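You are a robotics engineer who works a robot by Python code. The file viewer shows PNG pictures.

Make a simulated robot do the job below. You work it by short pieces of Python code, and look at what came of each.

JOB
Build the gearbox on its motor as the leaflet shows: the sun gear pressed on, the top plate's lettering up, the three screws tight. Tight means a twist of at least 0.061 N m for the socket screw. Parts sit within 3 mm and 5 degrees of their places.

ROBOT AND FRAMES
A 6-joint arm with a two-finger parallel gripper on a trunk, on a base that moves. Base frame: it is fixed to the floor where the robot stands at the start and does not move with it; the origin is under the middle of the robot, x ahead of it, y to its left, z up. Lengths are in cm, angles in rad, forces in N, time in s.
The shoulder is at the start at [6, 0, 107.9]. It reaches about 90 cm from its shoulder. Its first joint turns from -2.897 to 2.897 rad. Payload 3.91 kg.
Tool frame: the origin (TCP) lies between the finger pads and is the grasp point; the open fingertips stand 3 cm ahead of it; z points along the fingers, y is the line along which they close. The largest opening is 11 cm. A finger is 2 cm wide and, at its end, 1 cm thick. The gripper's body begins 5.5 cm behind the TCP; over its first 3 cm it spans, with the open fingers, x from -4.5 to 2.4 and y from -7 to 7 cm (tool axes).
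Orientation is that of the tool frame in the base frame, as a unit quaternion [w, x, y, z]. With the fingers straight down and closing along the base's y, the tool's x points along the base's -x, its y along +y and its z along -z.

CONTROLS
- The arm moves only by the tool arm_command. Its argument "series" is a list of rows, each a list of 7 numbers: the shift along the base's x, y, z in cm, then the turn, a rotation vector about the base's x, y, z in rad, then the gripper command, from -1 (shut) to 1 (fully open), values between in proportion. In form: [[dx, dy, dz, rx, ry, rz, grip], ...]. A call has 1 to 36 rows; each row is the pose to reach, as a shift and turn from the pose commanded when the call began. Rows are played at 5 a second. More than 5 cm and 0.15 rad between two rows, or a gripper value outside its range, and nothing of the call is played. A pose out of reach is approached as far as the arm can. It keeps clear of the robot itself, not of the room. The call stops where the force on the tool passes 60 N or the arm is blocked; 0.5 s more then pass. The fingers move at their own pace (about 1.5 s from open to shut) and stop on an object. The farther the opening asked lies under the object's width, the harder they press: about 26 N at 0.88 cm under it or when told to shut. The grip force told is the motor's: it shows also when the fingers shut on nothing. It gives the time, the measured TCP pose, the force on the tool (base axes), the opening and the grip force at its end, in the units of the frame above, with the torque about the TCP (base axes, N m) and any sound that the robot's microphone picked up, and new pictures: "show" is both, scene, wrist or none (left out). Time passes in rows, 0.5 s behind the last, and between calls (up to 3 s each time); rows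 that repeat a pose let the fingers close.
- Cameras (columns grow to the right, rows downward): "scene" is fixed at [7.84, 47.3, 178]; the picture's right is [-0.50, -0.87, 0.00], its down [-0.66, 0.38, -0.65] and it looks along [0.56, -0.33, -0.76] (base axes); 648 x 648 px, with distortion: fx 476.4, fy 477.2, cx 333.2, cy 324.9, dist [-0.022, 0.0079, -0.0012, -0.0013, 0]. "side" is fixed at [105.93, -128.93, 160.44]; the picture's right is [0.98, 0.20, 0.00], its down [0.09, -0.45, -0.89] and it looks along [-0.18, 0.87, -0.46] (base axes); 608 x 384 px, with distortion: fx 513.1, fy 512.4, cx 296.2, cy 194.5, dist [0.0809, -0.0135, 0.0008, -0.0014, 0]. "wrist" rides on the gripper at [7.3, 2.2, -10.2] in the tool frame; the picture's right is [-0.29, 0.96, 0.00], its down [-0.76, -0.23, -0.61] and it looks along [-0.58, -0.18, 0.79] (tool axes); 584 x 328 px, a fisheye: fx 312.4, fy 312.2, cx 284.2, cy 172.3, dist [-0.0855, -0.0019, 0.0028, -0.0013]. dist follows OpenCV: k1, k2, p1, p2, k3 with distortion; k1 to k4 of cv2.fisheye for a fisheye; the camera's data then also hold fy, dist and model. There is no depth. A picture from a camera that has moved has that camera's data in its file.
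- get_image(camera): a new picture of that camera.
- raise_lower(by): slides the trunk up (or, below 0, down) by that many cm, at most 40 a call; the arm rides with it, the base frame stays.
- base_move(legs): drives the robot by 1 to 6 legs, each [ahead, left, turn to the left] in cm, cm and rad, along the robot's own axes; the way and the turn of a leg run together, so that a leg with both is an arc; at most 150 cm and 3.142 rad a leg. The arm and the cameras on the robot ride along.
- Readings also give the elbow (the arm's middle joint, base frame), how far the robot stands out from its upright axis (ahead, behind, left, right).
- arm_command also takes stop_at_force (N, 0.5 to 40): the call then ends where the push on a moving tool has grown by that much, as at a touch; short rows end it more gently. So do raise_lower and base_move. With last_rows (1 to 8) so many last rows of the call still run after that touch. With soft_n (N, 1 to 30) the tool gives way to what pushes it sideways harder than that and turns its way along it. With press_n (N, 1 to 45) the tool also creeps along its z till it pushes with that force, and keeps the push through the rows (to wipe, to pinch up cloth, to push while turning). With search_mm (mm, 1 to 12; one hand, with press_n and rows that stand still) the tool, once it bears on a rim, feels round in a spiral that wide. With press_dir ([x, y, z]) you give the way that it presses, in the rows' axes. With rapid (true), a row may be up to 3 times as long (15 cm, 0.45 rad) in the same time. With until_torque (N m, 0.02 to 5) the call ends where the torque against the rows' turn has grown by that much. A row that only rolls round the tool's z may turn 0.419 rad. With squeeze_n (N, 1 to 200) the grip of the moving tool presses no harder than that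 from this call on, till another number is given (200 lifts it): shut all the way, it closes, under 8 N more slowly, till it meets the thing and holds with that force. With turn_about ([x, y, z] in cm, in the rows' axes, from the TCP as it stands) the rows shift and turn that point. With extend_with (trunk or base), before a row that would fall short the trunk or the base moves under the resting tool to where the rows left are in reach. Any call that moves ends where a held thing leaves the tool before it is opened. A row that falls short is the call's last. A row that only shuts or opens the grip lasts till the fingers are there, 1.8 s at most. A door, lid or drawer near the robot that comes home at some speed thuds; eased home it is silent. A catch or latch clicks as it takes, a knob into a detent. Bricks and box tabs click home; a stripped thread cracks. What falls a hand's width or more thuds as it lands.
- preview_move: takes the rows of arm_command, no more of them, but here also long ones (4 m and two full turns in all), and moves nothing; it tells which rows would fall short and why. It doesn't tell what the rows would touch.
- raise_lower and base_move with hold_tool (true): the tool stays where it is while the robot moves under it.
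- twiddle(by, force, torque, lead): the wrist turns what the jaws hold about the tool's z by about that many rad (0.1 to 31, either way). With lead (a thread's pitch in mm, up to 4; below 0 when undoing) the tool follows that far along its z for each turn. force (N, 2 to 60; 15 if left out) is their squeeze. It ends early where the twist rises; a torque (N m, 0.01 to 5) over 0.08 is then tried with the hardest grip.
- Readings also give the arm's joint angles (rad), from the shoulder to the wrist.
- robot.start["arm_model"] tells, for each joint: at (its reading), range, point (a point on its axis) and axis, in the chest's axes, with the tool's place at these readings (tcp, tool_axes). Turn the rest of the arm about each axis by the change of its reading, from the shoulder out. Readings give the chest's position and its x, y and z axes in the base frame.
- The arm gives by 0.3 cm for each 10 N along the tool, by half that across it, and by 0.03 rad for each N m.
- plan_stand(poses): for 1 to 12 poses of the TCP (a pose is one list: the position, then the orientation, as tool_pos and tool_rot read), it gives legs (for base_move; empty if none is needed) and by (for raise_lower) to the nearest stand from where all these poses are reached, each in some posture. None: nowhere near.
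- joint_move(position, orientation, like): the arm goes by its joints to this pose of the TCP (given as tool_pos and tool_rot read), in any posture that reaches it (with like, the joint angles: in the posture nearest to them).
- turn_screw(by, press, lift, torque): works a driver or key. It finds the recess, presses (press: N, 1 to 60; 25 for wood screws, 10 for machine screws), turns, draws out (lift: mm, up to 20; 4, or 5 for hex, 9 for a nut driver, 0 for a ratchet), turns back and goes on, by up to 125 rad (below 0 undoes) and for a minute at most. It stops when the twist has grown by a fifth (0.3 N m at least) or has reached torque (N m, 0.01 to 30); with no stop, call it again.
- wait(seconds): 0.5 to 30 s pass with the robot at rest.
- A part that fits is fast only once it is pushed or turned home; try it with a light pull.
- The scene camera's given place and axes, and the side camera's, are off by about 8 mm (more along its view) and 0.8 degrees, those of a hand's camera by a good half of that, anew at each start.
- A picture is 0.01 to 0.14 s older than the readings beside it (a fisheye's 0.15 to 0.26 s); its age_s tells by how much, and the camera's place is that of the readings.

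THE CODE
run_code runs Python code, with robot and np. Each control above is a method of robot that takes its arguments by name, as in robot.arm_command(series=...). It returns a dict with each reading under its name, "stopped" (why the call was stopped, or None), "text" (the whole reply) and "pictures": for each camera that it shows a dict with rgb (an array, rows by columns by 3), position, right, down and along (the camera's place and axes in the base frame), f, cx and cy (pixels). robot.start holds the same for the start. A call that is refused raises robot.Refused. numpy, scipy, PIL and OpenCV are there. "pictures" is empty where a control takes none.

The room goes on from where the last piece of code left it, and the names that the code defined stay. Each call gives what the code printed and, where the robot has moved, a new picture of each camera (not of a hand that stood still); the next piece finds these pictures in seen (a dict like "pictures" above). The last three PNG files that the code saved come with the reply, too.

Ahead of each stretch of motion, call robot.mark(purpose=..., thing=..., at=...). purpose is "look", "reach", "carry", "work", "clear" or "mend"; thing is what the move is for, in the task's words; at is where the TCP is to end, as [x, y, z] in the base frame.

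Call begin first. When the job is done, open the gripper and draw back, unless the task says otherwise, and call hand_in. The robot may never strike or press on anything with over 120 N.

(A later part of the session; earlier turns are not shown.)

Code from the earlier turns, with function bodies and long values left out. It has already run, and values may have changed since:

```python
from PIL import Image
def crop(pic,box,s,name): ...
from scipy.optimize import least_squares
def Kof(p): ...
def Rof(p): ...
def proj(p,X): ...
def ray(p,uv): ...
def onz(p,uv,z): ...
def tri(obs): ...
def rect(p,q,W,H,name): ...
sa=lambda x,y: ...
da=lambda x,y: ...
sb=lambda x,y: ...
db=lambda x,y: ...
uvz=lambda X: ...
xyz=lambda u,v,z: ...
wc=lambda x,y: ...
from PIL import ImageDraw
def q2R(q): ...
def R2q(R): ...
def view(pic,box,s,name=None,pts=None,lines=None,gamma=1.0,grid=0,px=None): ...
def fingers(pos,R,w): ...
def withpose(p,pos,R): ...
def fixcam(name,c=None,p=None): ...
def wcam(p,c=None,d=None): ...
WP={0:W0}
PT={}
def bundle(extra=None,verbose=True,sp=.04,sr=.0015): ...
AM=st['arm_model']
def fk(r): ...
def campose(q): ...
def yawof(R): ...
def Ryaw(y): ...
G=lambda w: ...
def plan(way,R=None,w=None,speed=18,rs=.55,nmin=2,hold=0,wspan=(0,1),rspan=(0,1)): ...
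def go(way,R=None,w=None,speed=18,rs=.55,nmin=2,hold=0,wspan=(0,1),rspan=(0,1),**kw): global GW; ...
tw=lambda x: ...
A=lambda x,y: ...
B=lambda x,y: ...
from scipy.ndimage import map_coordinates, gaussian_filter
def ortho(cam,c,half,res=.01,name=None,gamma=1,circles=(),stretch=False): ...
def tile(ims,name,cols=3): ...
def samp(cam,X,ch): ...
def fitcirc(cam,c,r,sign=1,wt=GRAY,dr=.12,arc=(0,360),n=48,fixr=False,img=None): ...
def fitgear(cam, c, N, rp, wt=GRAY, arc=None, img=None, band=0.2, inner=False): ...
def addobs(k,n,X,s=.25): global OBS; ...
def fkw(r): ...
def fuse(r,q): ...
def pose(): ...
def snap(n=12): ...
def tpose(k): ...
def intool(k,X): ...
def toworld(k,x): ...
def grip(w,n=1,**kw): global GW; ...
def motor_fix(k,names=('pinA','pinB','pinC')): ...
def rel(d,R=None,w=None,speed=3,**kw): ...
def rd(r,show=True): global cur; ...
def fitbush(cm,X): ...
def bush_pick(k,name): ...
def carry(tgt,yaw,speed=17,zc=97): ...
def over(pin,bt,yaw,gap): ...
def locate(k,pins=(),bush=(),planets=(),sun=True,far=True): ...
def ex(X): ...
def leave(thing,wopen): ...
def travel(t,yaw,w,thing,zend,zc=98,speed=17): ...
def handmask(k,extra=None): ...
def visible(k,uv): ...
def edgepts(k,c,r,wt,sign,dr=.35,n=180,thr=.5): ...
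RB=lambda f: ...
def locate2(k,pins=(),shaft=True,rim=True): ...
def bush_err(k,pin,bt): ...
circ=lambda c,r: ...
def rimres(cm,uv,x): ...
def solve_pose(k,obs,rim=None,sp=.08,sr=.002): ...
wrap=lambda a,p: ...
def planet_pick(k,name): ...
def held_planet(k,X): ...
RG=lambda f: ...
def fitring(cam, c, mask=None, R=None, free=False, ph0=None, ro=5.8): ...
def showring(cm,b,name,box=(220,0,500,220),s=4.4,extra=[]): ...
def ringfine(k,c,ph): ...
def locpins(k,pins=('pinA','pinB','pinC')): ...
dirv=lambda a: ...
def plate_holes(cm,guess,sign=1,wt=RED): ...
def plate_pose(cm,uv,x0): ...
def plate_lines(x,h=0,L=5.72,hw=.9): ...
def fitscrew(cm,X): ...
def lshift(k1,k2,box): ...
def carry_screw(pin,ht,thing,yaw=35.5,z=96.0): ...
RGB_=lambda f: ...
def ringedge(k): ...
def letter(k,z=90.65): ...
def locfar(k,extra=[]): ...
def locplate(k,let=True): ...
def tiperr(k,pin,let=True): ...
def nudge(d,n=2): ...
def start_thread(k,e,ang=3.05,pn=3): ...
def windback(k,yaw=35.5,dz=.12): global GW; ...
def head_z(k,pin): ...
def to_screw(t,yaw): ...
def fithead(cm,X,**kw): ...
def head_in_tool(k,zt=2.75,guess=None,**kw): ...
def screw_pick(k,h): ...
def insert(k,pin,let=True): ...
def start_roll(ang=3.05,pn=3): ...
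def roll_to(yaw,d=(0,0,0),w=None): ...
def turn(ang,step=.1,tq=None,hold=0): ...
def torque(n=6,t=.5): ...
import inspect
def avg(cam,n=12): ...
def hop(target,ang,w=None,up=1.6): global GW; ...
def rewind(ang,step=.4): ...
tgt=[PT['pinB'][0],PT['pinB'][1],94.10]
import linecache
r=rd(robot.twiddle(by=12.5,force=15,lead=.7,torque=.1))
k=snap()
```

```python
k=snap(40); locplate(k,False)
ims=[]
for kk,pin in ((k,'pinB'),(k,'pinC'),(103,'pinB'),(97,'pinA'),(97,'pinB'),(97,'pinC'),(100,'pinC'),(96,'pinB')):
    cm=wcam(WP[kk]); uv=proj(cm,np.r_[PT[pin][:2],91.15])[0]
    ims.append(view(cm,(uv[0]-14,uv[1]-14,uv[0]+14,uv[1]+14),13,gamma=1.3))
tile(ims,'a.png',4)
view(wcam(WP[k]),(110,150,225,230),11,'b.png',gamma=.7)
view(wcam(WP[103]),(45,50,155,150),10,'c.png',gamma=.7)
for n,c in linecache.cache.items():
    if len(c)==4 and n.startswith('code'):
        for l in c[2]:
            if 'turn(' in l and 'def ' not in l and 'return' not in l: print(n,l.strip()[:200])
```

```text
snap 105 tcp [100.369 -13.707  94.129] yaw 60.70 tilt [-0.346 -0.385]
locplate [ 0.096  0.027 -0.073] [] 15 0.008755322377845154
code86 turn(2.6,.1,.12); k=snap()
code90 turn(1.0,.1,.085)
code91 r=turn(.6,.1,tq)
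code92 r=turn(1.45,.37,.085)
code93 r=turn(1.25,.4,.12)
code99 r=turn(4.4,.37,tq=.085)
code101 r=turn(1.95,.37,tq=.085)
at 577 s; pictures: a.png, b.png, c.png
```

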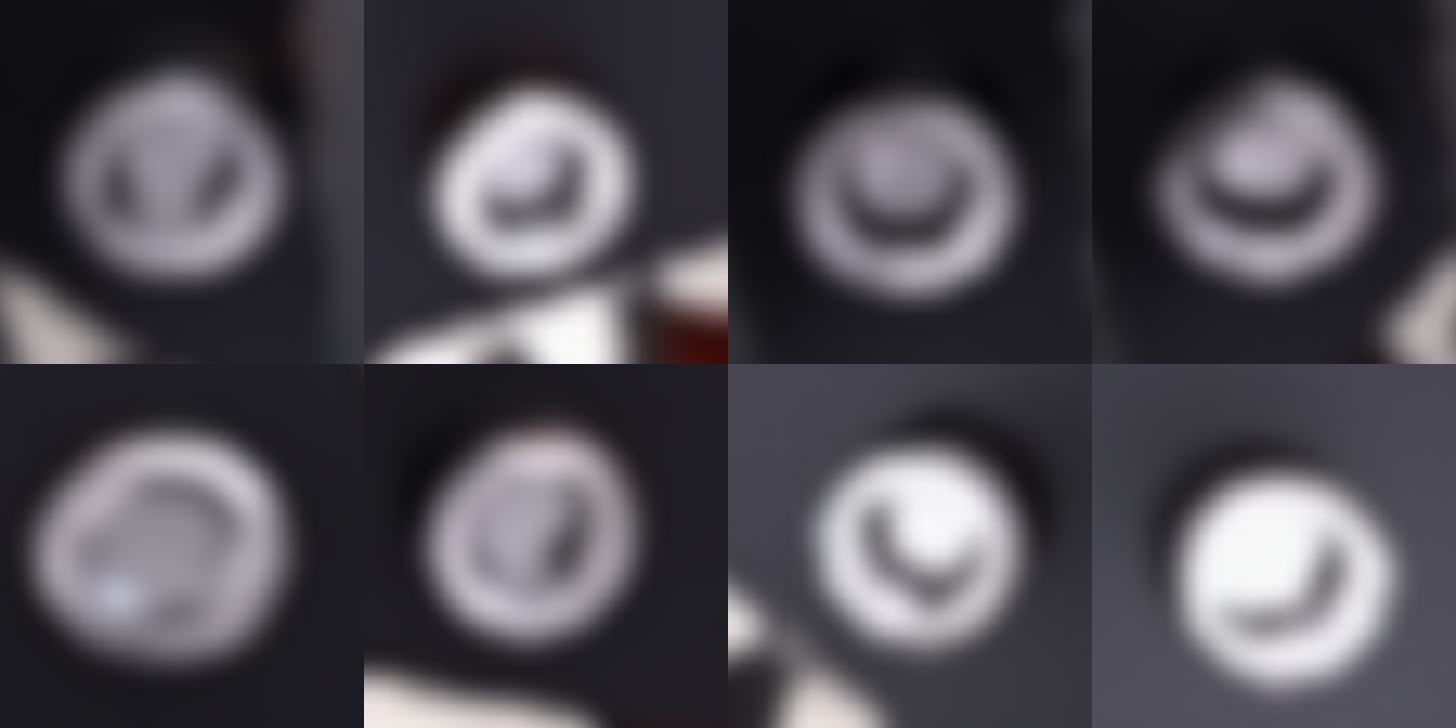

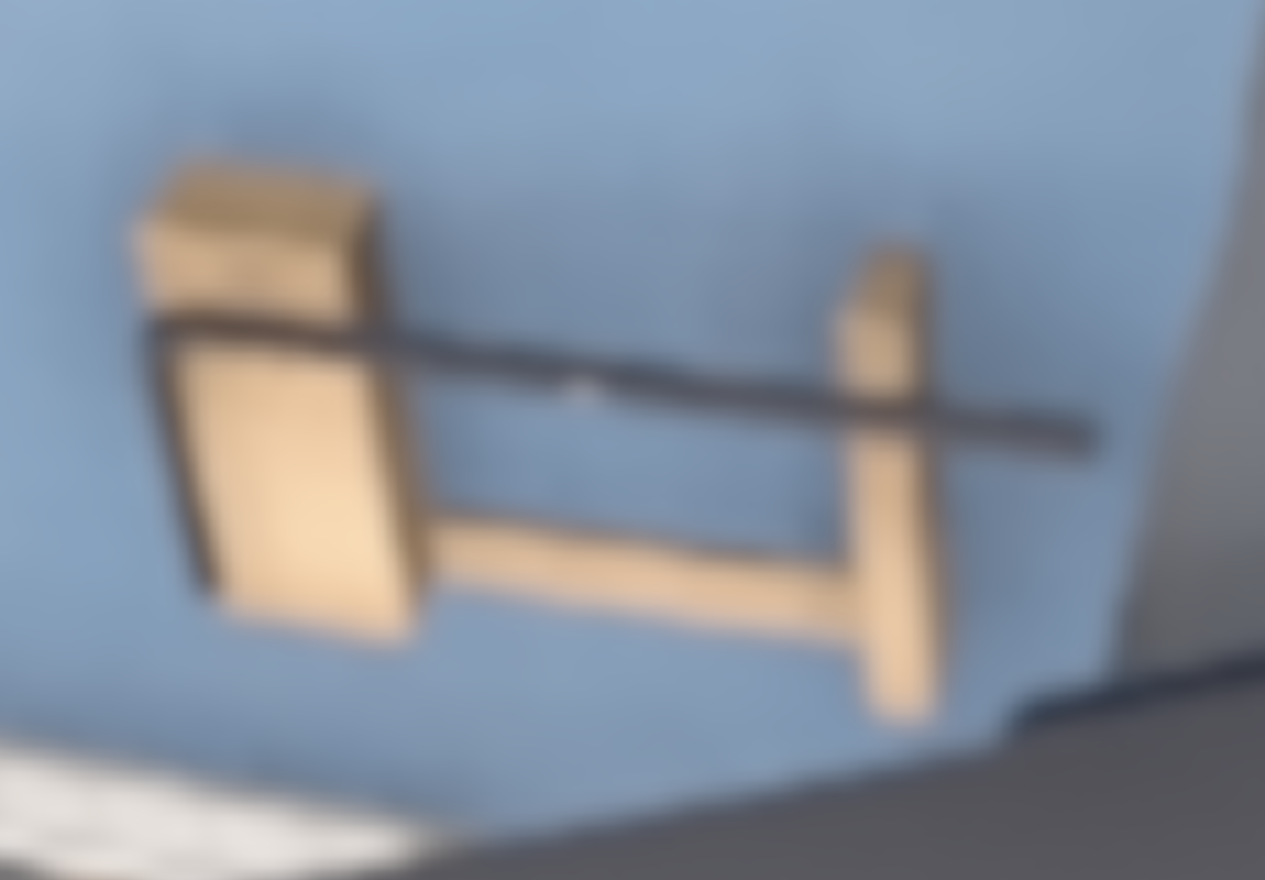

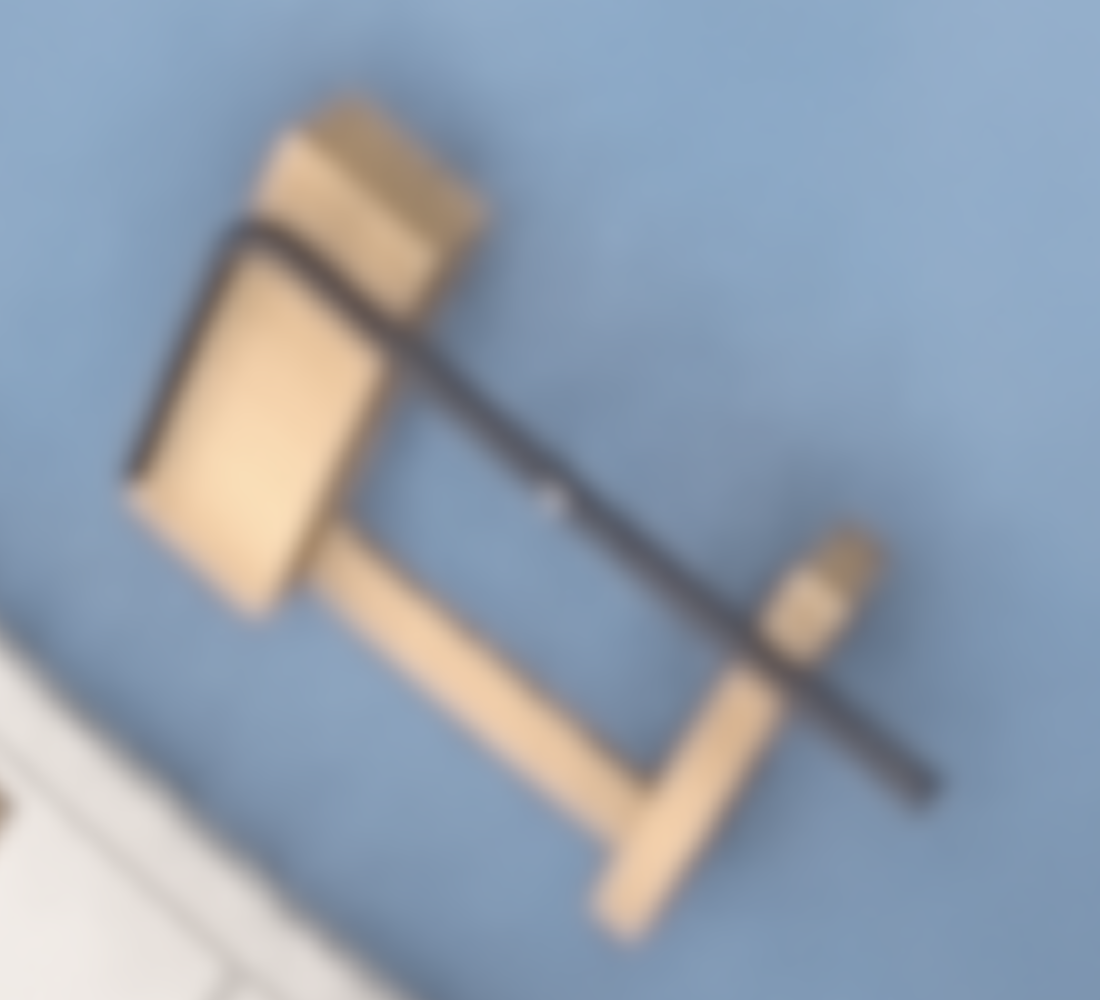

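```python
def hexfit(k,pin,af=.42,dep=.26,sig=.85,ret=False,zt=91.15):
    cm=wcam(WP[k]); X=np.r_[PT[pin][:2],zt]
    b=fitcirc(cm,X,.4,-1,[0,0,1],dr=.28); b=fitcirc(cm,b[0],.41,-1,[0,0,1],dr=.12); X=np.array(b[0])
    uv=proj(cm,X)[0]; x0,y0=np.round(uv).astype(int)-13; N=27; s=4
    if x0<0 or y0<0: return None
    g=(np.arange(N*s)+.5)/s-.5; uu,vv=np.meshgrid(g+x0,g+y0); UVp=np.c_[uu.ravel(),vv.ravel()]
    P0=onz(cm,UVp,zt)[:,:2]-X[:2]; Dd=onz(cm,UVp,zt-1)[:,:2]-X[:2]-P0
    img=cm['f32'][y0:y0+N,x0:x0+N].mean(2)
    down=lambda a:a.reshape(N,s,N,s).mean((1,3))
    m=down(np.linalg.norm(P0,axis=1))<.5
    sm=lambda d:np.clip(.5+d/.016,0,1)
    def basis(p):
        Pq=P0-p[1:3]; an=p[0]+np.arange(6)*np.pi/3; n=np.c_[np.cos(an),np.sin(an)]
        d0=p[3]/2-Pq@n.T; dn=Dd@n.T
        ins=sm(d0.min(1)); fl=sm((d0-dn*p[4]).min(1))*ins; t=np.where(dn>1e-3,d0/np.maximum(dn,1e-3),9)
        w=np.exp(-(t-t.min(1,keepdims=True))/.02); w/=w.sum(1,keepdims=True)
        top=sm(p[5]-np.linalg.norm(Pq,axis=1)); tt=np.clip(-(Pq*Dd).sum(1)/(Dd*Dd).sum(1),0,.47); Q=Pq+Dd*tt[:,None]; side=np.clip(sm(p[5]-np.linalg.norm(Q,axis=1))-top,0,1)
        lat=(Pq[:,0]*Dd[:,1]-Pq[:,1]*Dd[:,0])/np.linalg.norm(Dd,axis=1)/.42
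        Bs=[top-ins,(top-ins)*Pq[:,0],(top-ins)*Pq[:,1],fl,1-top-side]+[(ins-fl)*w[:,i] for i in range(6)]+[side*np.clip(1-abs(lat-c)*2,0,1) for c in (-1,-.5,0,.5,1)]
        return np.stack([gaussian_filter(down(b),p[6],mode='nearest') for b in Bs],-1)
    def sol(p):
        Bm=basis(p); A_=Bm[m]; c=np.linalg.solve(A_.T@A_+1e-3*np.eye(A_.shape[1]),A_.T@img[m]); return Bm@c
    res=lambda p:np.r_[(sol(p)-img)[m],(p[3]-af)*600,(p[4]-dep)*300,(p[6]-sig)*50]
    out=[least_squares(res,[a,0,0,af,dep,.41,sig],x_scale=[.2,.02,.02,.02,.05,.02,.1],diff_step=None,max_nfev=12) for a in (0.1,.45,.8)]
    out.sort(key=lambda o:o.cost); o=out[0]
    print(k,pin,'flat normal %.1f'%(np.degrees(o.x[0])%60),'alts',[(round(np.degrees(a.x[0])%60),round(a.cost/o.cost,2)) for a in out[1:]],'af,dep,r,sig',o.x[3:],'rms %.1f / %.0f'%(np.sqrt(2*o.cost/m.sum()),img[m].std()))
    return np.degrees(o.x[0])%60
import time; t0=time.time()
for pin,ks in (('pinC',(87,88,91,92,97,99,100,102,105)),('pinB',(79,85,86,88,90,95,96,97,103,105)),('pinA',(85,86,87,90,91,95,97,100))):
    for kk in ks:
        cm=wcam(WP[kk]); uv=proj(cm,np.r_[PT[pin][:2],91.15])[0]
        own=np.linalg.norm(tpose(kk)[0][:2]-PT[pin][:2])<1
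        if own or visible(kk,proj(cm,circ(np.r_[PT[pin][:2],91.15],.45))).all():
            try: hexfit(kk,pin)
            except Exception as e: print(kk,pin,e)
    print(time.time()-t0)
```

```text
87 pinC flat normal 17.9 alts [(47, np.float64(1.02)), (45, np.float64(1.02))] af,dep,r,sig [0.402 0.271 0.41  1.436] rms 6.6 / 29
88 pinC flat normal 26.2 alts [(27, np.float64(1.0)), (48, np.float64(1.3))] af,dep,r,sig [0.505 0.279 0.393 1.764] rms 9.4 / 40
91 pinC flat normal 2.3 alts [(2, np.float64(1.0)), (4, np.float64(1.0))] af,dep,r,sig [0.475 0.243 0.405 1.787] rms 10.2 / 57
92 pinC flat normal 56.9 alts [(56, np.float64(1.0)), (57, np.float64(1.0))] af,dep,r,sig [0.493 0.281 0.392 1.641] rms 8.1 / 41
97 pinC flat normal 16.6 alts [(15, np.float64(1.01)), (13, np.float64(1.02))] af,dep,r,sig [0.451 0.237 0.426 1.155] rms 7.6 / 44
100 pinC flat normal 13.4 alts [(13, np.float64(1.0)), (12, np.float64(1.02))] af,dep,r,sig [0.449 0.27  0.411 1.306] rms 6.9 / 51
105 pinC flat normal 4.2 alts [(4, np.float64(1.0)), (44, np.float64(1.15))] af,dep,r,sig [0.415 0.294 0.426 1.011] rms 6.5 / 43
8.824273109436035
79 pinB flat normal 8.8 alts [(7, np.float64(1.0)), (6, np.float64(1.0))] af,dep,r,sig [0.431 0.316 0.359 1.767] rms 7.7 / 29
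85 pinB flat normal 3.6 alts [(33, np.float64(1.06)), (33, np.float64(1.06))] af,dep,r,sig [0.44  0.271 0.421 1.056] rms 8.3 / 54
88 pinB flat normal 5.9 alts [(7, np.float64(1.01)), (38, np.float64(1.3))] af,dep,r,sig [0.429 0.275 0.425 1.312] rms 5.4 / 45
90 pinB flat normal 9.6 alts [(10, np.float64(1.0)), (10, np.float64(1.0))] af,dep,r,sig [0.43  0.255 0.418 1.456] rms 5.0 / 46
96 pinB flat normal 40.2 alts [(40, np.float64(1.0)), (36, np.float64(1.02))] af,dep,r,sig [0.442 0.271 0.41  1.223] rms 6.5 / 50
97 pinB flat normal 29.4 alts [(6, np.float64(1.05)), (48, np.float64(1.06))] af,dep,r,sig [0.506 0.245 0.418 0.99 ] rms 9.2 / 46
103 pinB flat normal 38.6 alts [(39, np.float64(1.0)), (34, np.float64(1.02))] af,dep,r,sig [0.425 0.256 0.426 1.157] rms 6.5 / 39
105 pinB flat normal 59.5 alts [(50, np.float64(1.03)), (50, np.float64(1.03))] af,dep,r,sig [0.46  0.319 0.435 1.675] rms 8.6 / 39
19.532576322555542
85 pinA flat normal 56.6 alts [(57, np.float64(1.0)), (27, np.float64(1.13))] af,dep,r,sig [0.421 0.268 0.429 1.142] rms 4.6 / 40
86 pinA flat normal 29.6 alts [(30, np.float64(1.0)), (31, np.float64(1.01))] af,dep,r,sig [0.456 0.241 0.42  1.36 ] rms 6.5 / 39
87 pinA flat normal 33.1 alts [(35, np.float64(1.01)), (31, np.float64(1.01))] af,dep,r,sig [0.455 0.199 0.44  1.444] rms 7.2 / 37
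90 pinA flat normal 15.9 alts [(16, np.float64(1.0)), (15, np.float64(1.0))] af,dep,r,sig [0.486 0.224 0.424 1.24 ] rms 7.1 / 43
91 pinA flat normal 18.1 alts [(16, np.float64(1.07)), (15, np.float64(1.07))] af,dep,r,sig [0.423 0.213 0.418 1.255] rms 8.2 / 41
95 pinA flat normal 19.7 alts [(20, np.float64(1.0)), (20, np.float64(1.0))] af,dep,r,sig [0.476 0.183 0.417 1.5  ] rms 6.1 / 38
97 pinA flat normal 18.7 alts [(20, np.float64(1.0)), (20, np.float64(1.0))] af,dep,r,sig [0.45  0.251 0.394 1.535] rms 8.2 / 44
100 pinA flat normal 24.4 alts [(21, np.float64(1.08)), (22, np.float64(1.11))] af,dep,r,sig [0.437 0.261 0.386 1.605] rms 5.9 / 26
30.170644998550415
at 577 s; pictures: none, as the robot has not moved
```

```python
tgt=np.array([PT['pinA'][0],PT['pinA'][1],94.06]); p,R=pose()
robot.mark(purpose='reach',thing='first screw',at=[float(x) for x in tgt])
r=go([p+[0,0,1.3],(p+tgt)/2+[0,0,1.8],tgt+[0,0,1.3],tgt],75,1.6,speed=4)
k=snap(); locplate(k); print(tpose(k)[0],PT['pinA']); head_z(k,'pinA'); head_in_tool(k,tpose(k)[0][2]-91.15)
view(wcam(WP[k]),(150,40,430,260),4,'a.png')
```

```text
t 580.0 pos [102.49, -8.97, 93.9] yaw 75.14 tilt [-0.07   0.091] F [0.3, 0.4, -0.3] M [-0.01, -0.03, -0.03] w 1.45 g 0.0 q6 -1.26 stop None
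snap 106 tcp [102.521  -9.079  93.937] yaw 75.14 tilt [-0.033  0.056]
locplate [ 0.025 -0.036  0.074] [-0.4 -0.4] 64 0.0048590787525450985
[102.547  -9.115  94.01 ] [102.487  -8.999  90.298]
pinA head top z [91.161] side res px [ 0.862 -0.02 ] r 0.4139336832703708
head in tool [-0.088  0.042  2.86 ] (np.float64(0.4181552064615469), np.float64(0.0039294977338809964))
at 580 s; pictures: scene, wrist, side, a.png
```

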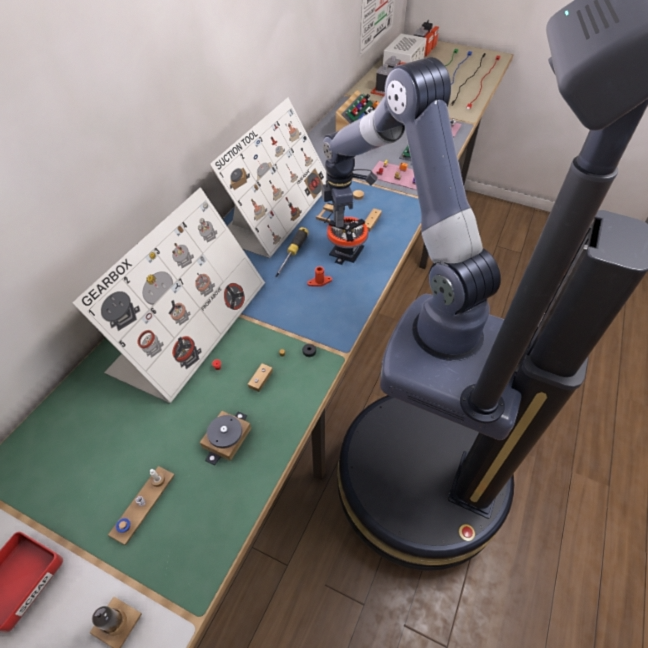

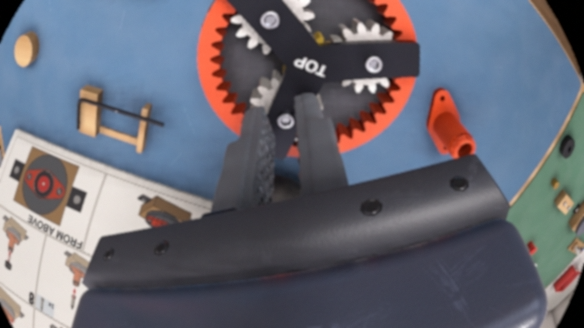

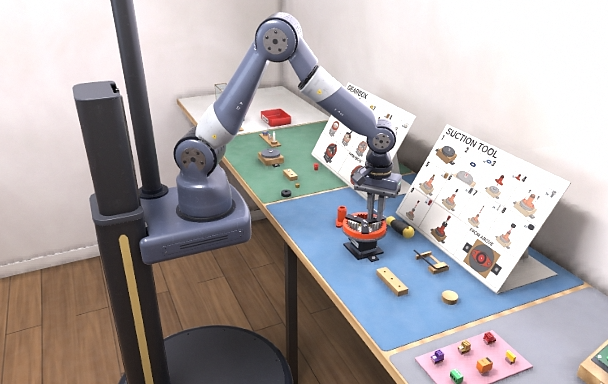

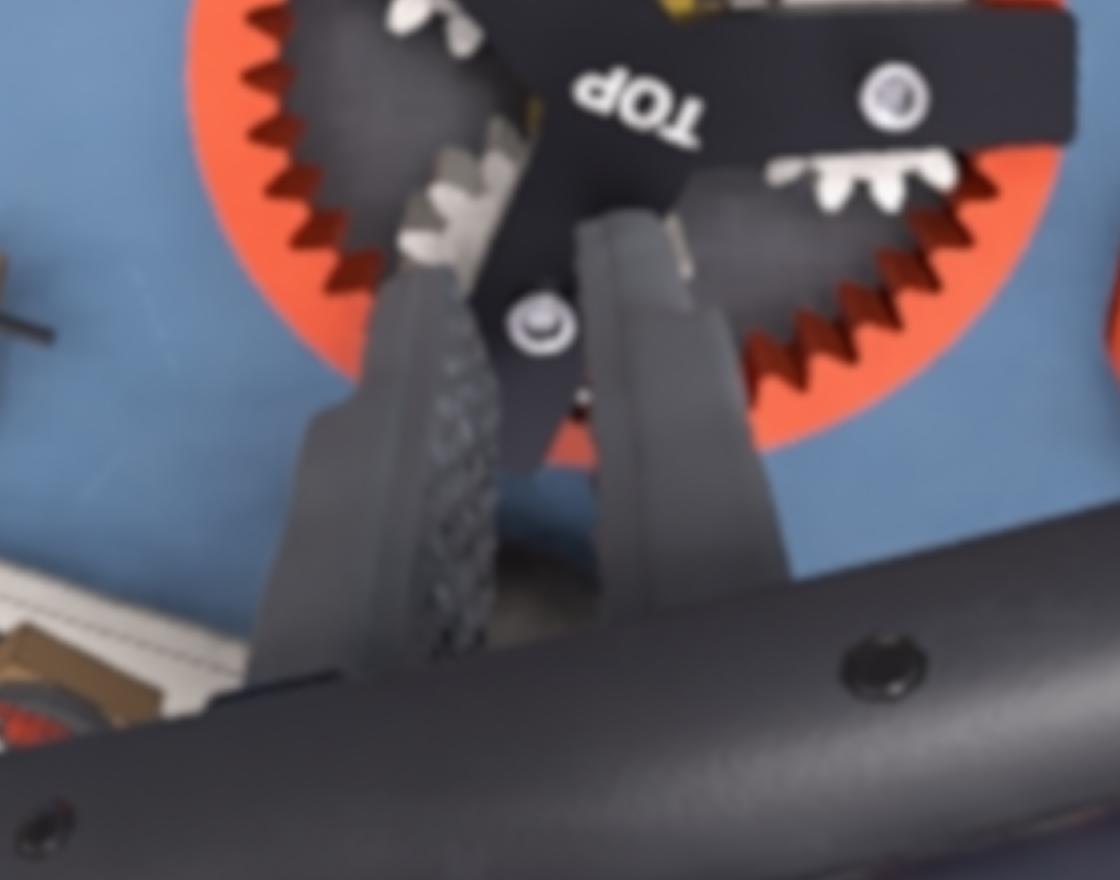

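```python
robot.mark(purpose='work',thing='first screw',at=[float(PT['pinA'][0]),float(PT['pinA'][1]),93.95])
r=rd(robot.twiddle(by=5,force=15,lead=.7,torque=.09)); GW=r['width']
k=snap(); locplate(k,False); print(tpose(k)[0],PT['pinA']); head_z(k,'pinA')
ims=[]
for kk in (97,106,k):
    cm=wcam(WP[kk]); uv=proj(cm,np.r_[PT['pinA'][:2],91.15])[0]
    ims.append(view(cm,(uv[0]-14,uv[1]-14,uv[0]+14,uv[1]+14),13,gamma=1.3))
tile(ims,'a.png',4)
```

```text
t 595.5 pos [102.33, -8.95, 94.16] yaw 17.72 tilt [-0.375  0.174] F [0.1, -0.1, 0.0] M [-0.03, -0.03, 0.0] w 1.45 g 0.0 q6 -0.26 stop the twist at the wrist rose to the torque asked for
    ['mean force: [0.16, 0.5, 0.43]', 'fingers rolled: 4.119', 'strokes: 4']
snap 107 tcp [102.431  -9.02   94.085] yaw 17.76 tilt [-0.332  0.133]
locplate [ 0.085 -0.087 -0.061] [] 64 0.0035226736639288876
[102.516  -9.107  94.024] [102.487  -8.999  90.298]
pinA head top z [91.192] side res px [ 0.218 -0.006] r 0.41714340568458763
at 596 s; pictures: scene, wrist, side, a.png
```

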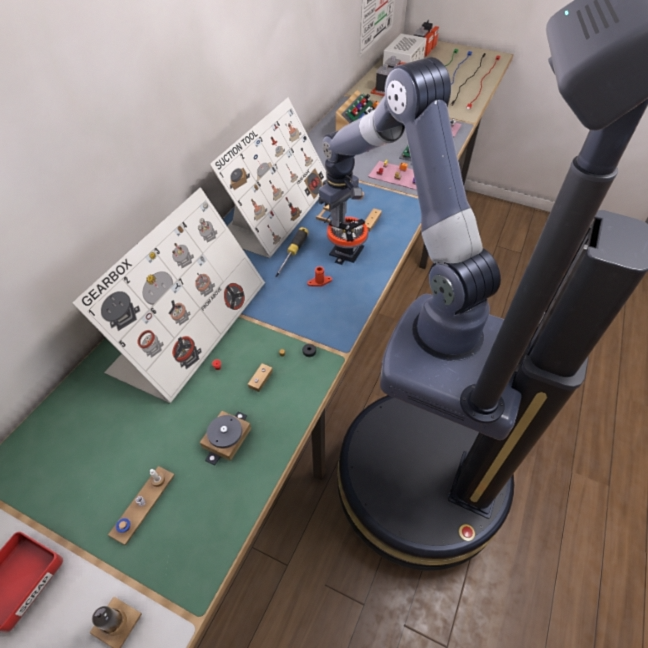

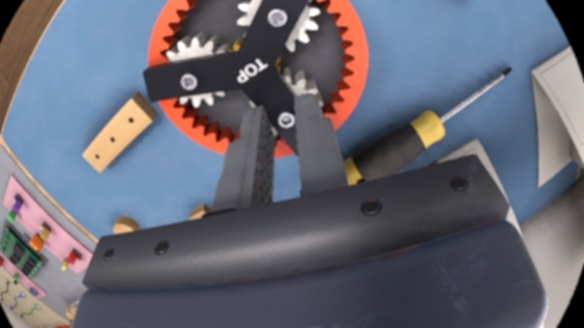

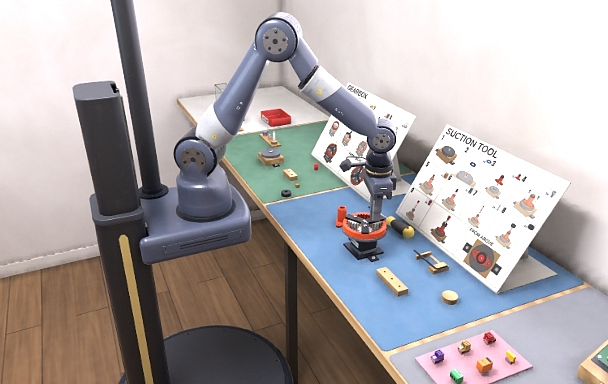

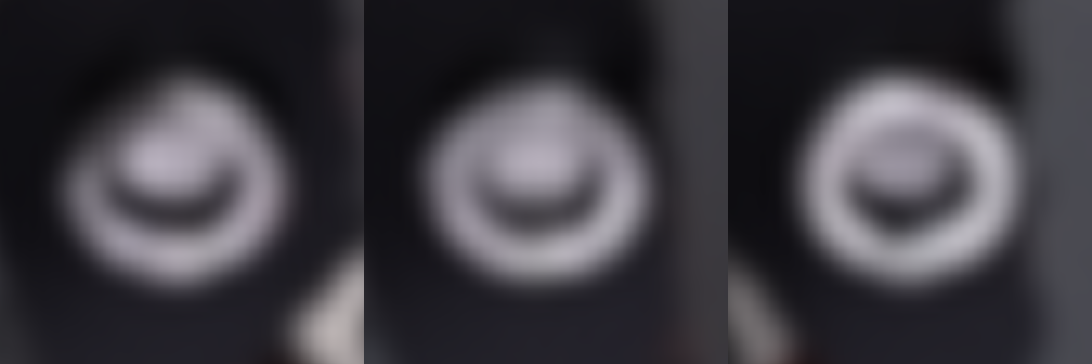

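```python
tgt=np.array([PT['pinC'][0],PT['pinC'][1],94.06]); p,R=pose()
robot.mark(purpose='reach',thing='third screw',at=[float(x) for x in tgt])
r=go([p+[0,0,1.3],(p+tgt)/2+[0,0,1.8],tgt+[0,0,1.3],tgt],60,GW,speed=4)
k=snap(); k0=k; locplate(k,False); print(tpose(k)[0],PT['pinC']); head_z(k,'pinC'); t=head_in_tool(k,tpose(k)[0][2]-91.15)
if np.hypot(t[0],t[1])<.16 and 93.88<WP[k]['tp'][2]<94.08:
    robot.mark(purpose='work',thing='third screw',at=[float(PT['pinC'][0]),float(PT['pinC'][1]),93.95])
    r=rd(robot.twiddle(by=5,force=15,lead=.7,torque=.09)); GW=r['width']
    k=snap(); locplate(k,False); head_z(k,'pinC')
ims=[]
for kk in (88,92,k0,k):
    cm=wcam(WP[kk]); uv=proj(cm,np.r_[PT['pinC'][:2],91.15])[0]
    ims.append(view(cm,(uv[0]-14,uv[1]-14,uv[0]+14,uv[1]+14),13,gamma=1.3))
tile(ims,'a.png',4)
```

```text
t 598.4 pos [97.32, -9.47, 94.04] yaw 59.84 tilt [0. 0.] F [0.1, -0.5, 0.5] M [-0.04, 0.01, 0.01] w 1.45 g 0.0 q6 -0.995 stop None
snap 108 tcp [97.425 -9.504 94.072] yaw 59.82 tilt [-0.064 -0.048]
locplate [ 0.037 -0.009  0.04 ] [] 37 0.004772067569309257
[97.462 -9.514 94.112] [97.31  -9.502 90.297]
pinC head top z [91.125] side res px [ 1.569 -0.034] r 0.4163935109906938
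head in tool [0.093 0.065 2.962] (np.float64(0.4188290731908065), np.float64(0.0064063549818315635))
t 622.2 pos [97.22, -9.4, 94.06] yaw -46.92 tilt [0.183 0.421] F [-1.4, -0.5, -0.1] M [-0.02, -0.02, 0.0] w 1.4 g 0.0 q6 0.859 stop None
    ['mean force: [-0.16, -0.27, -0.41]', 'fingers rolled: 4.992', 'strokes: 6']
snap 109 tcp [97.352 -9.494 94.133] yaw -46.94 tilt [0.24  0.422]
locplate [ 0.03   0.023 -0.019] [] 16 0.0033790982171910677
pinC head top z [91.142] side res px [-0.711  0.008] r 0.42323309825359506
at 622 s; pictures: scene, wrist, side, a.png
```

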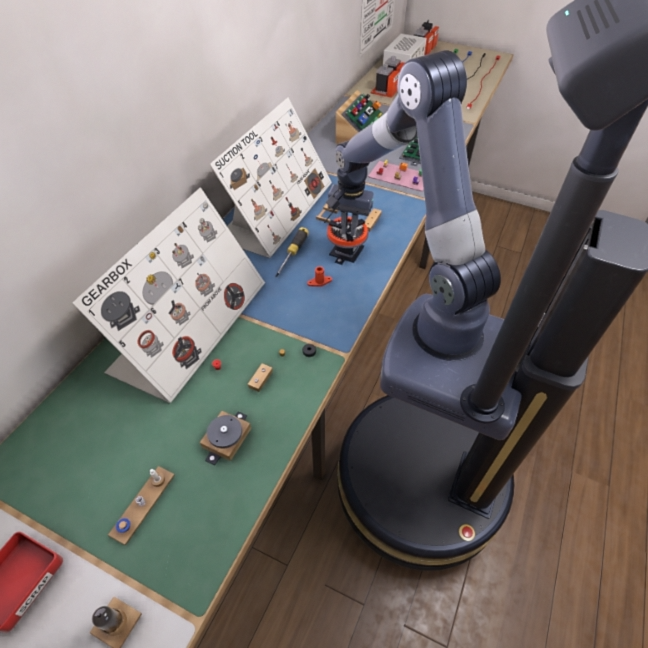

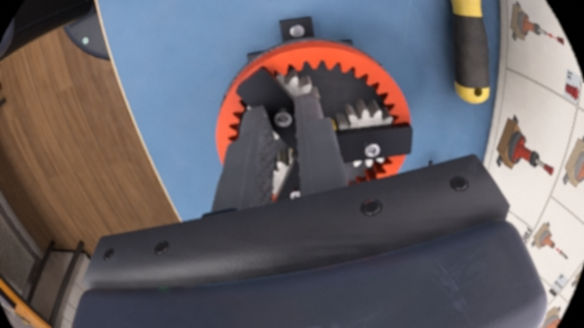

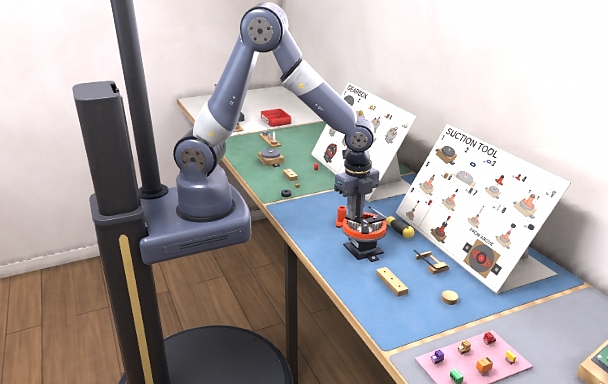

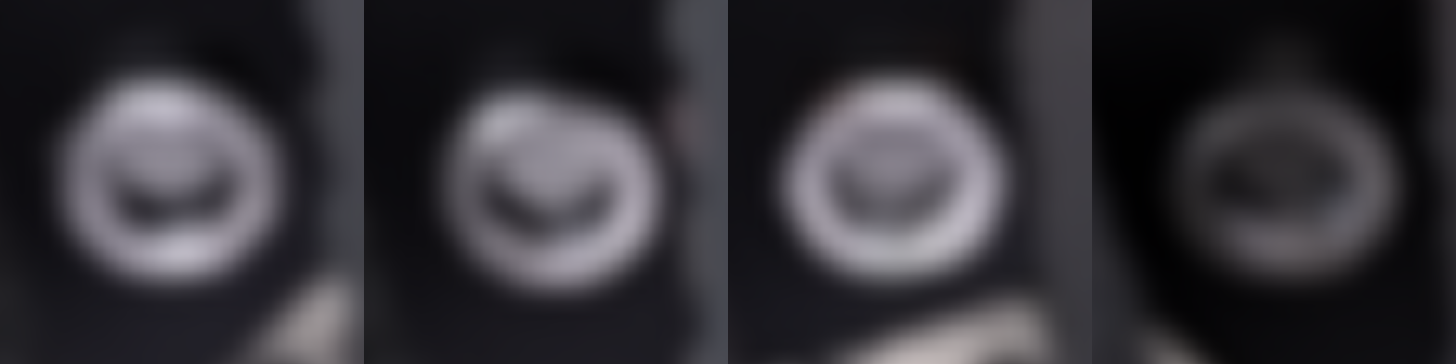

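```python
class HX:
    def __init__(s,k,pin,zt=91.15):
        s.k,s.pin=k,pin; cm=wcam(WP[k]); X=np.r_[PT[pin][:2],zt]
        b=fitcirc(cm,X,.4,-1,[0,0,1],dr=.28); b=fitcirc(cm,b[0],.41,-1,[0,0,1],dr=.12); X=np.array(b[0]); s.X=X; s.cm=cm
        uv=proj(cm,X)[0]; x0,y0=np.round(uv).astype(int)-13; N=s.N=27; ss=s.s=3
        g=(np.arange(N*ss)+.5)/ss-.5; uu,vv=np.meshgrid(g+x0,g+y0); UVp=np.c_[uu.ravel(),vv.ravel()]
        s.P0=onz(cm,UVp,zt)[:,:2]-X[:2]; s.D=onz(cm,UVp,zt-1)[:,:2]-X[:2]-s.P0
        s.img=cm['f32'][y0:y0+N,x0:x0+N]@np.array([.3,.59,.11]); s.m=s.down(np.linalg.norm(s.P0,axis=1))<.55
    def down(s,a): return a.reshape(s.N,s.s,s.N,s.s,*a.shape[1:]).mean((1,3))
    def model(s,p,g):
        af,dep,R_,s1,a,s2=g; sm=lambda d:np.clip(.5+d/.02,0,1); Dd=s.D
        Pq=s.P0-p[1:3]; an=p[0]+np.arange(6)*np.pi/3; n=np.c_[np.cos(an),np.sin(an)]
        d0=af/2-Pq@n.T; dn=Dd@n.T
        ins=sm(d0.min(1)); fl=sm((d0-dn*dep).min(1))*ins; t=np.where(dn>1e-3,d0/np.maximum(dn,1e-3),9)
        w=np.exp(-(t-t.min(1,keepdims=True))/.02); w/=w.sum(1,keepdims=True); rr=np.linalg.norm(Pq,axis=1)
        top=sm(R_-rr); tt=np.clip(-(Pq*Dd).sum(1)/(Dd*Dd).sum(1),0,.47); Q=Pq+Dd*tt[:,None]; side=np.clip(sm(R_-np.linalg.norm(Q,axis=1))-top,0,1)
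        lat=(Pq[:,0]*Dd[:,1]-Pq[:,1]*Dd[:,0])/np.linalg.norm(Dd,axis=1)/.42
        rim=top-sm(R_-.06-rr); th=np.arctan2(Pq[:,1],Pq[:,0]); tm=np.clip(t.min(1),0,dep)/dep
        Bs=[top-ins,(top-ins)*Pq[:,0],(top-ins)*Pq[:,1],fl,1-top-side,(ins-fl)*tm]+[(ins-fl)*w[:,i] for i in range(6)]+[side*np.clip(1-abs(lat-c)*2,0,1) for c in (-1,-.5,0,.5,1)]
        Bs+=[rim*np.clip(1-abs((th-c+np.pi)%(2*np.pi)-np.pi)/(np.pi/5),0,1) for c in np.arange(10)*np.pi/5]
        Bm=s.down(np.stack(Bs,-1)); Bm=gaussian_filter(Bm,(s1,s1,0),mode='nearest'); Bm=Bm+a*(Bm-gaussian_filter(Bm,(s2,s2,0),mode='nearest'))
        A_=Bm[s.m]; c=np.linalg.solve(A_.T@A_+2e-2*np.eye(A_.shape[1]),A_.T@s.img[s.m]); return Bm@c
    def res(s,p,g): return (s.model(p,g)-s.img)[s.m]
    def fit(s,g):
        out=sorted([least_squares(s.res,[a,.001,.001],args=(g,),x_scale=[.2,.02,.02],max_nfev=10) for a in (0.1,.36,.62,.88)],key=lambda o:o.cost); s.p=out[0].x; s.cost=out[0].cost
        s.opp=least_squares(lambda q:s.res(np.r_[s.p[0]+np.pi/6,q],g),s.p[1:],max_nfev=6).cost/s.cost
        return np.degrees(s.p[0])%60
HS=[]
for pin in ('pinC','pinB','pinA'):
    for kk in range(85,110):
        cm=wcam(WP[kk]); own=np.linalg.norm(tpose(kk)[0][:2]-PT[pin][:2])<1; uv=proj(cm,np.r_[PT[pin][:2],91.15])[0]
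        if uv[1]>15 and ((own and WP[kk]['r']['width']>1.2) or (not own and visible(kk,proj(cm,circ(np.r_[PT[pin][:2],91.15],.45))).all())):
            try: HS.append(HX(kk,pin))
            except Exception as e: print(kk,pin,e)
g=np.array([.43,.26,.42,1.1,.6,1.5])
for it in range(2):
    for h in HS: h.fit(g)
    g=least_squares(lambda g:np.concatenate([h.res(h.p,g) for h in HS]),g,x_scale=[.02,.05,.02,.1,.2,.3],max_nfev=8).x; print(g)
for h in HS: a=h.fit(g); print(h.pin,h.k,'yaw %.0f'%yawof(tpose(h.k)[1]),'%.1f'%a,'rms %.1f'%np.sqrt(2*h.cost/h.m.sum()),'opp %.2f'%h.opp)
```

```text
[0.435 0.268 0.413 1.628 3.605 0.902]
[0.439 0.273 0.414 1.636 2.47  1.263]
pinC 87 yaw -50 40.0 rms 4.6 opp 1.23
pinC 88 yaw 35 30.8 rms 4.9 opp 1.75
pinC 91 yaw -97 42.3 rms 11.2 opp 1.04
pinC 92 yaw 8 1.9 rms 7.5 opp 1.16
pinC 97 yaw 91 11.2 rms 3.3 opp 2.21
pinC 98 yaw 91 5.5 rms 3.3 opp 3.19
pinC 100 yaw -50 10.4 rms 5.3 opp 1.75
pinC 101 yaw -50 58.5 rms 4.9 opp 1.37
pinC 104 yaw 61 2.1 rms 7.9 opp 1.15
pinC 105 yaw 61 2.1 rms 7.9 opp 1.15
pinC 106 yaw 75 48.6 rms 3.5 opp 1.48
pinC 107 yaw 18 29.8 rms 4.8 opp 1.30
pinC 108 yaw 60 42.8 rms 4.9 opp 1.09
pinC 109 yaw -47 35.7 rms 3.0 opp 1.97
pinB 85 yaw 96 31.6 rms 4.5 opp 2.22
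pinB 88 yaw 35 1.8 rms 8.2 opp 1.04
pinB 89 yaw 35 2.9 rms 8.6 opp 1.14
pinB 90 yaw -113 7.6 rms 3.8 opp 1.68
pinB 91 yaw -97 8.4 rms 5.0 opp 1.23
pinB 96 yaw -162 36.5 rms 3.9 opp 1.60
pinB 97 yaw 91 22.5 rms 5.3 opp 1.66
pinB 98 yaw 91 35.2 rms 4.4 opp 1.99
pinB 99 yaw -162 34.0 rms 5.7 opp 1.24
pinB 102 yaw -161 35.3 rms 5.2 opp 1.04
pinB 103 yaw 99 21.1 rms 5.3 opp 1.22
pinB 104 yaw 61 44.3 rms 6.2 opp 1.45
pinB 105 yaw 61 44.3 rms 6.2 opp 1.45
pinB 106 yaw 75 29.6 rms 4.4 opp 1.99
pinB 107 yaw 18 21.3 rms 4.4 opp 1.41
pinB 108 yaw 60 41.2 rms 4.6 opp 1.08
pinA 85 yaw 96 52.1 rms 3.3 opp 1.19
pinA 86 yaw -79 11.8 rms 4.5 opp 1.40
pinA 87 yaw -50 22.0 rms 7.3 opp 1.03
pinA 90 yaw -113 14.1 rms 3.6 opp 2.29
pinA 91 yaw -97 10.0 rms 4.6 opp 1.88
pinA 94 yaw -75 10.1 rms 4.6 opp 1.23
pinA 95 yaw -90 16.9 rms 3.3 opp 2.03
pinA 96 yaw -162 6.9 rms 4.3 opp 1.28
pinA 97 yaw 91 15.3 rms 5.2 opp 1.16
pinA 100 yaw -50 25.6 rms 3.6 opp 1.62
pinA 106 yaw 75 11.3 rms 5.5 opp 1.15
pinA 107 yaw 18 47.1 rms 9.6 opp 1.05
pinA 109 yaw -47 37.9 rms 5.1 opp 1.39
at 622 s; pictures: none, as the robot has not moved
```

```python
def orthohead(h,S=240,Rr=.6,ang=None):
    gq=np.linspace(-Rr,Rr,S); xx,yy=np.meshgrid(gq,-gq); Pw=np.c_[xx.ravel()+h.X[0],yy.ravel()+h.X[1],np.full(S*S,h.X[2])]
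    uv=proj(h.cm,Pw); a=map_coordinates(h.cm['f32']@np.array([.3,.59,.11]),[uv[:,1],uv[:,0]],order=3).reshape(S,S)
    lo,hi=np.percentile(a[np.hypot(xx,yy)<.38],[0,99.5]); lo-=15; im=Image.fromarray(np.clip((a-lo)/(hi-lo)*255,0,255).astype(np.uint8)).convert('RGB'); d=ImageDraw.Draw(im)
    d.text((3,3),'%s %d fit %.0f'%(h.pin,h.k,np.degrees(h.p[0])%60),fill=(255,255,0))
    if ang is not None:
        t=np.radians(ang+30+60*np.arange(7)); d.line([(S/2+.25*np.cos(x)*S/2/Rr,S/2-.25*np.sin(x)*S/2/Rr) for x in t],fill=(0,255,0))
    return im
for pin,nm in (('pinA','a.png'),('pinB','b.png'),('pinC','c.png')):
    tile([orthohead(h) for h in HS if h.pin==pin],nm,6)
```

```text
at 622 s; pictures: a.png, b.png, c.png
```

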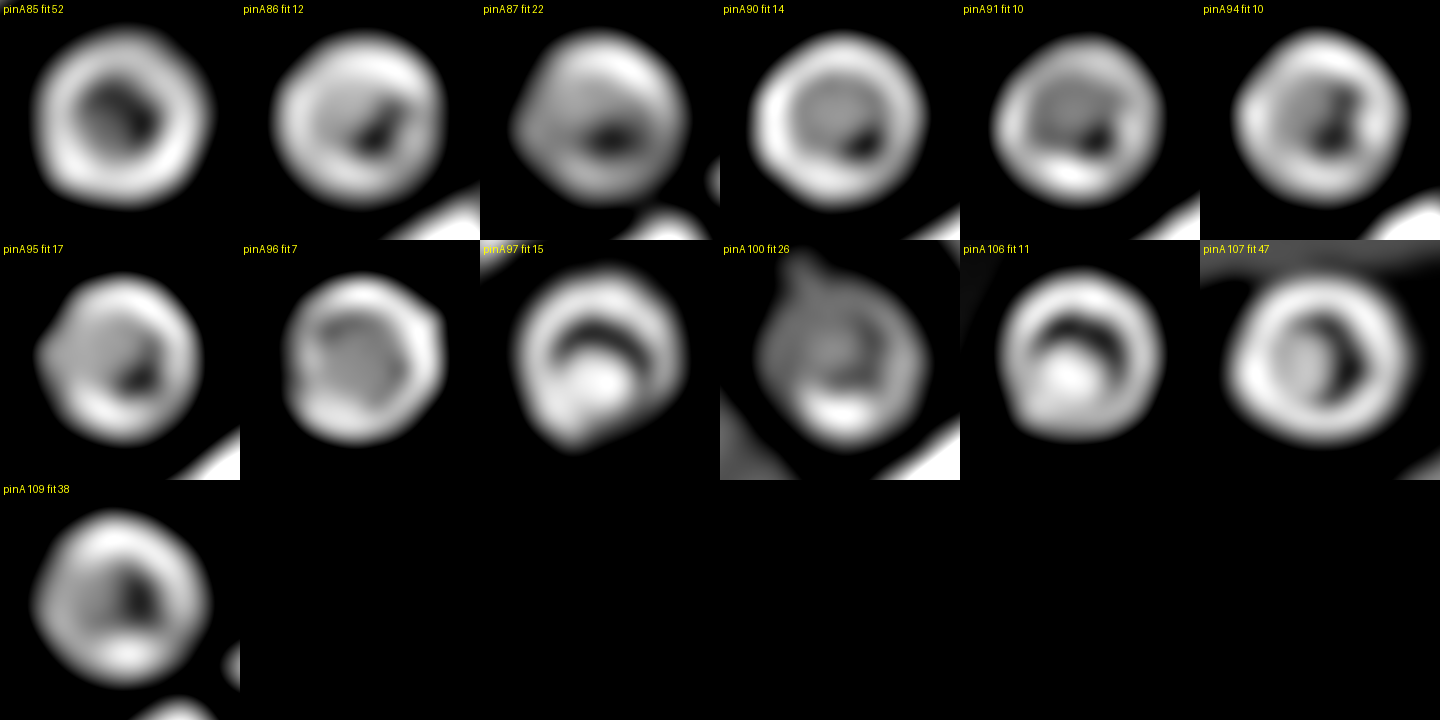

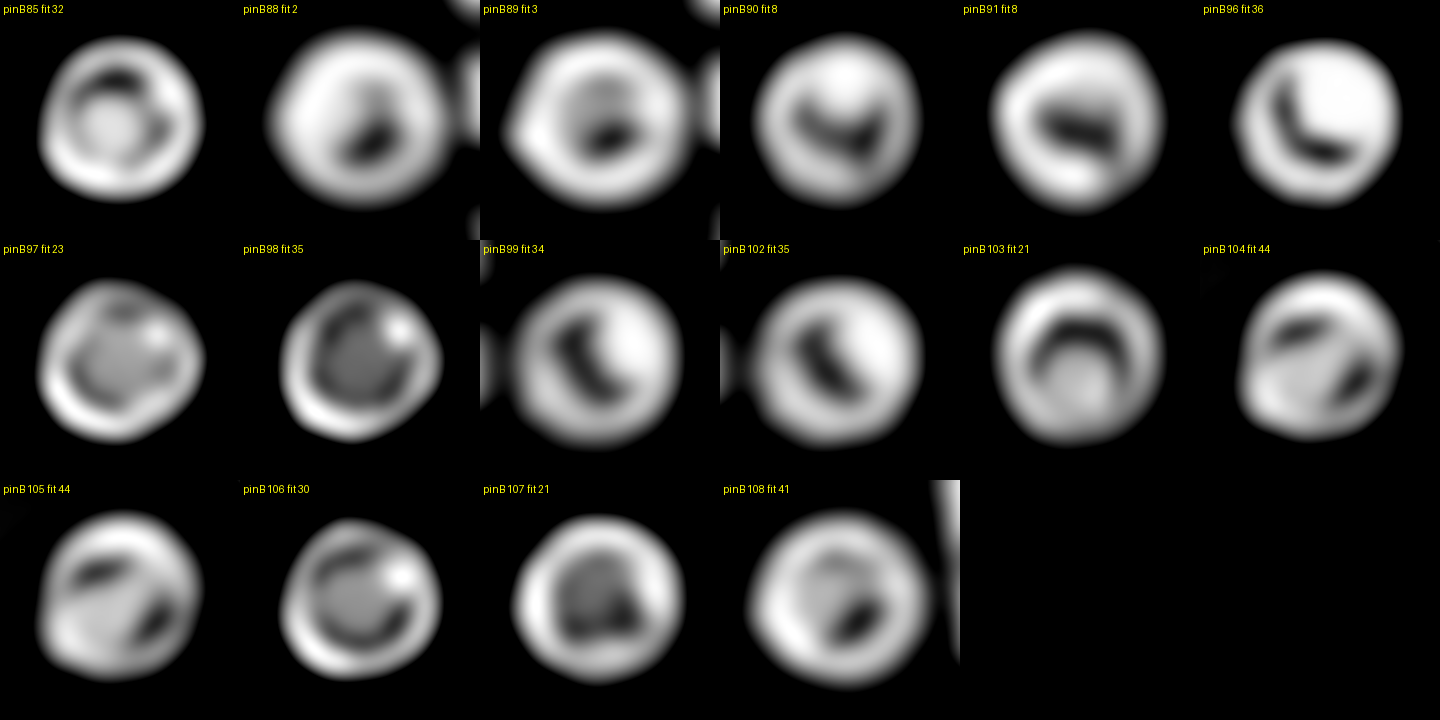

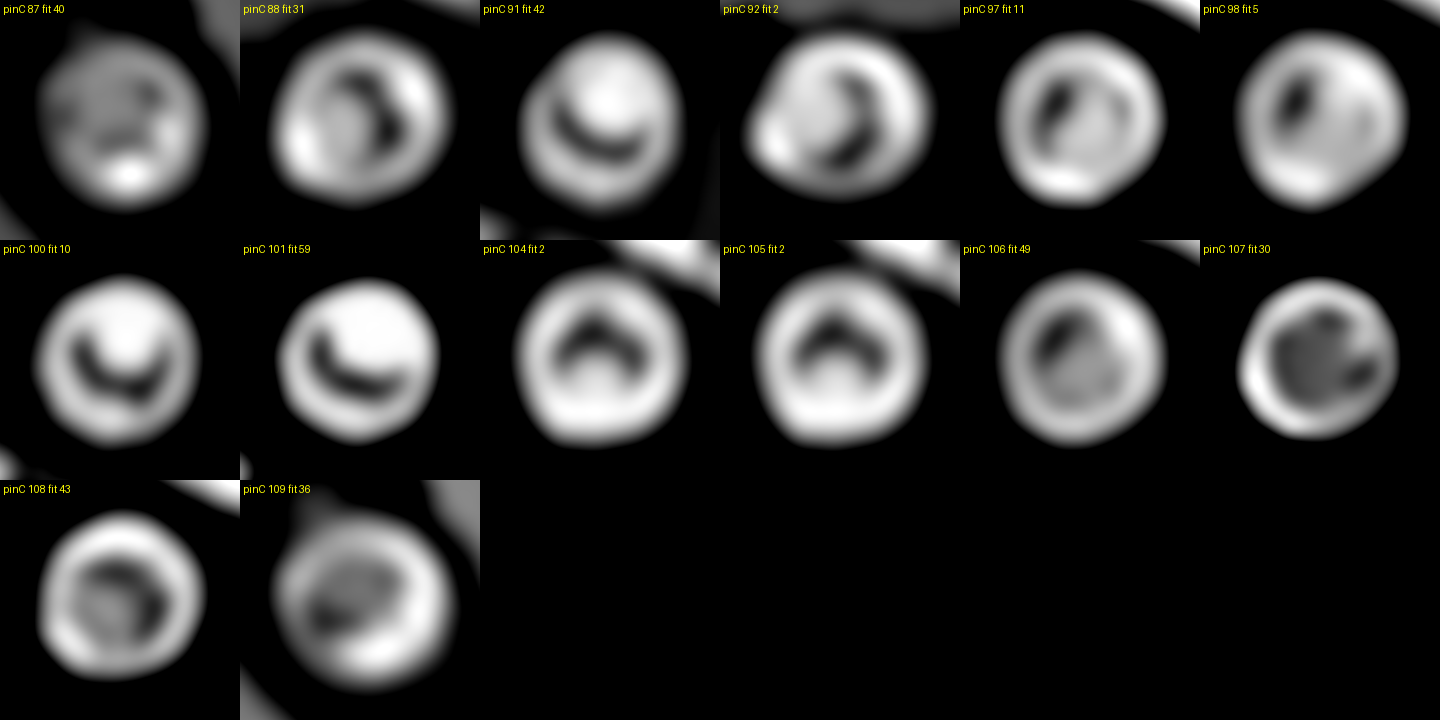

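```python
ims=[]
for kk in (97,103,105,106):
    cm=locplate(kk,False); Pk=np.array([xyz(-74.3,86.4,83.3),xyz(-83.5,86.6,83.3),xyz(-83.6,89.9,83.3)]); uv=proj(cm,Pk); c=((uv.min(0)+uv.max(0))/2).round()
    ims.append(view(cm,(c[0]-55,c[1]-45,c[0]+55,c[1]+45),7,pts=Pk,gamma=.7,grid=10)); print(kk,c-[55,45])
tile(ims,'a.png',2)
```

```text
locplate [ 0.027 -0.039  0.009] [] 59 0.007124488373505322
97 [48. 28.]
locplate [ 0.002 -0.105  0.01 ] [] 38 0.006292890041661004
103 [43. 56.]
locplate [ 0.096  0.027 -0.073] [] 15 0.008755322377845154
105 [112. 147.]
locplate [ 0.029 -0.021  0.07 ] [] 63 0.003700651715274006
106 [63. 69.]
at 622 s; pictures: a.png
```

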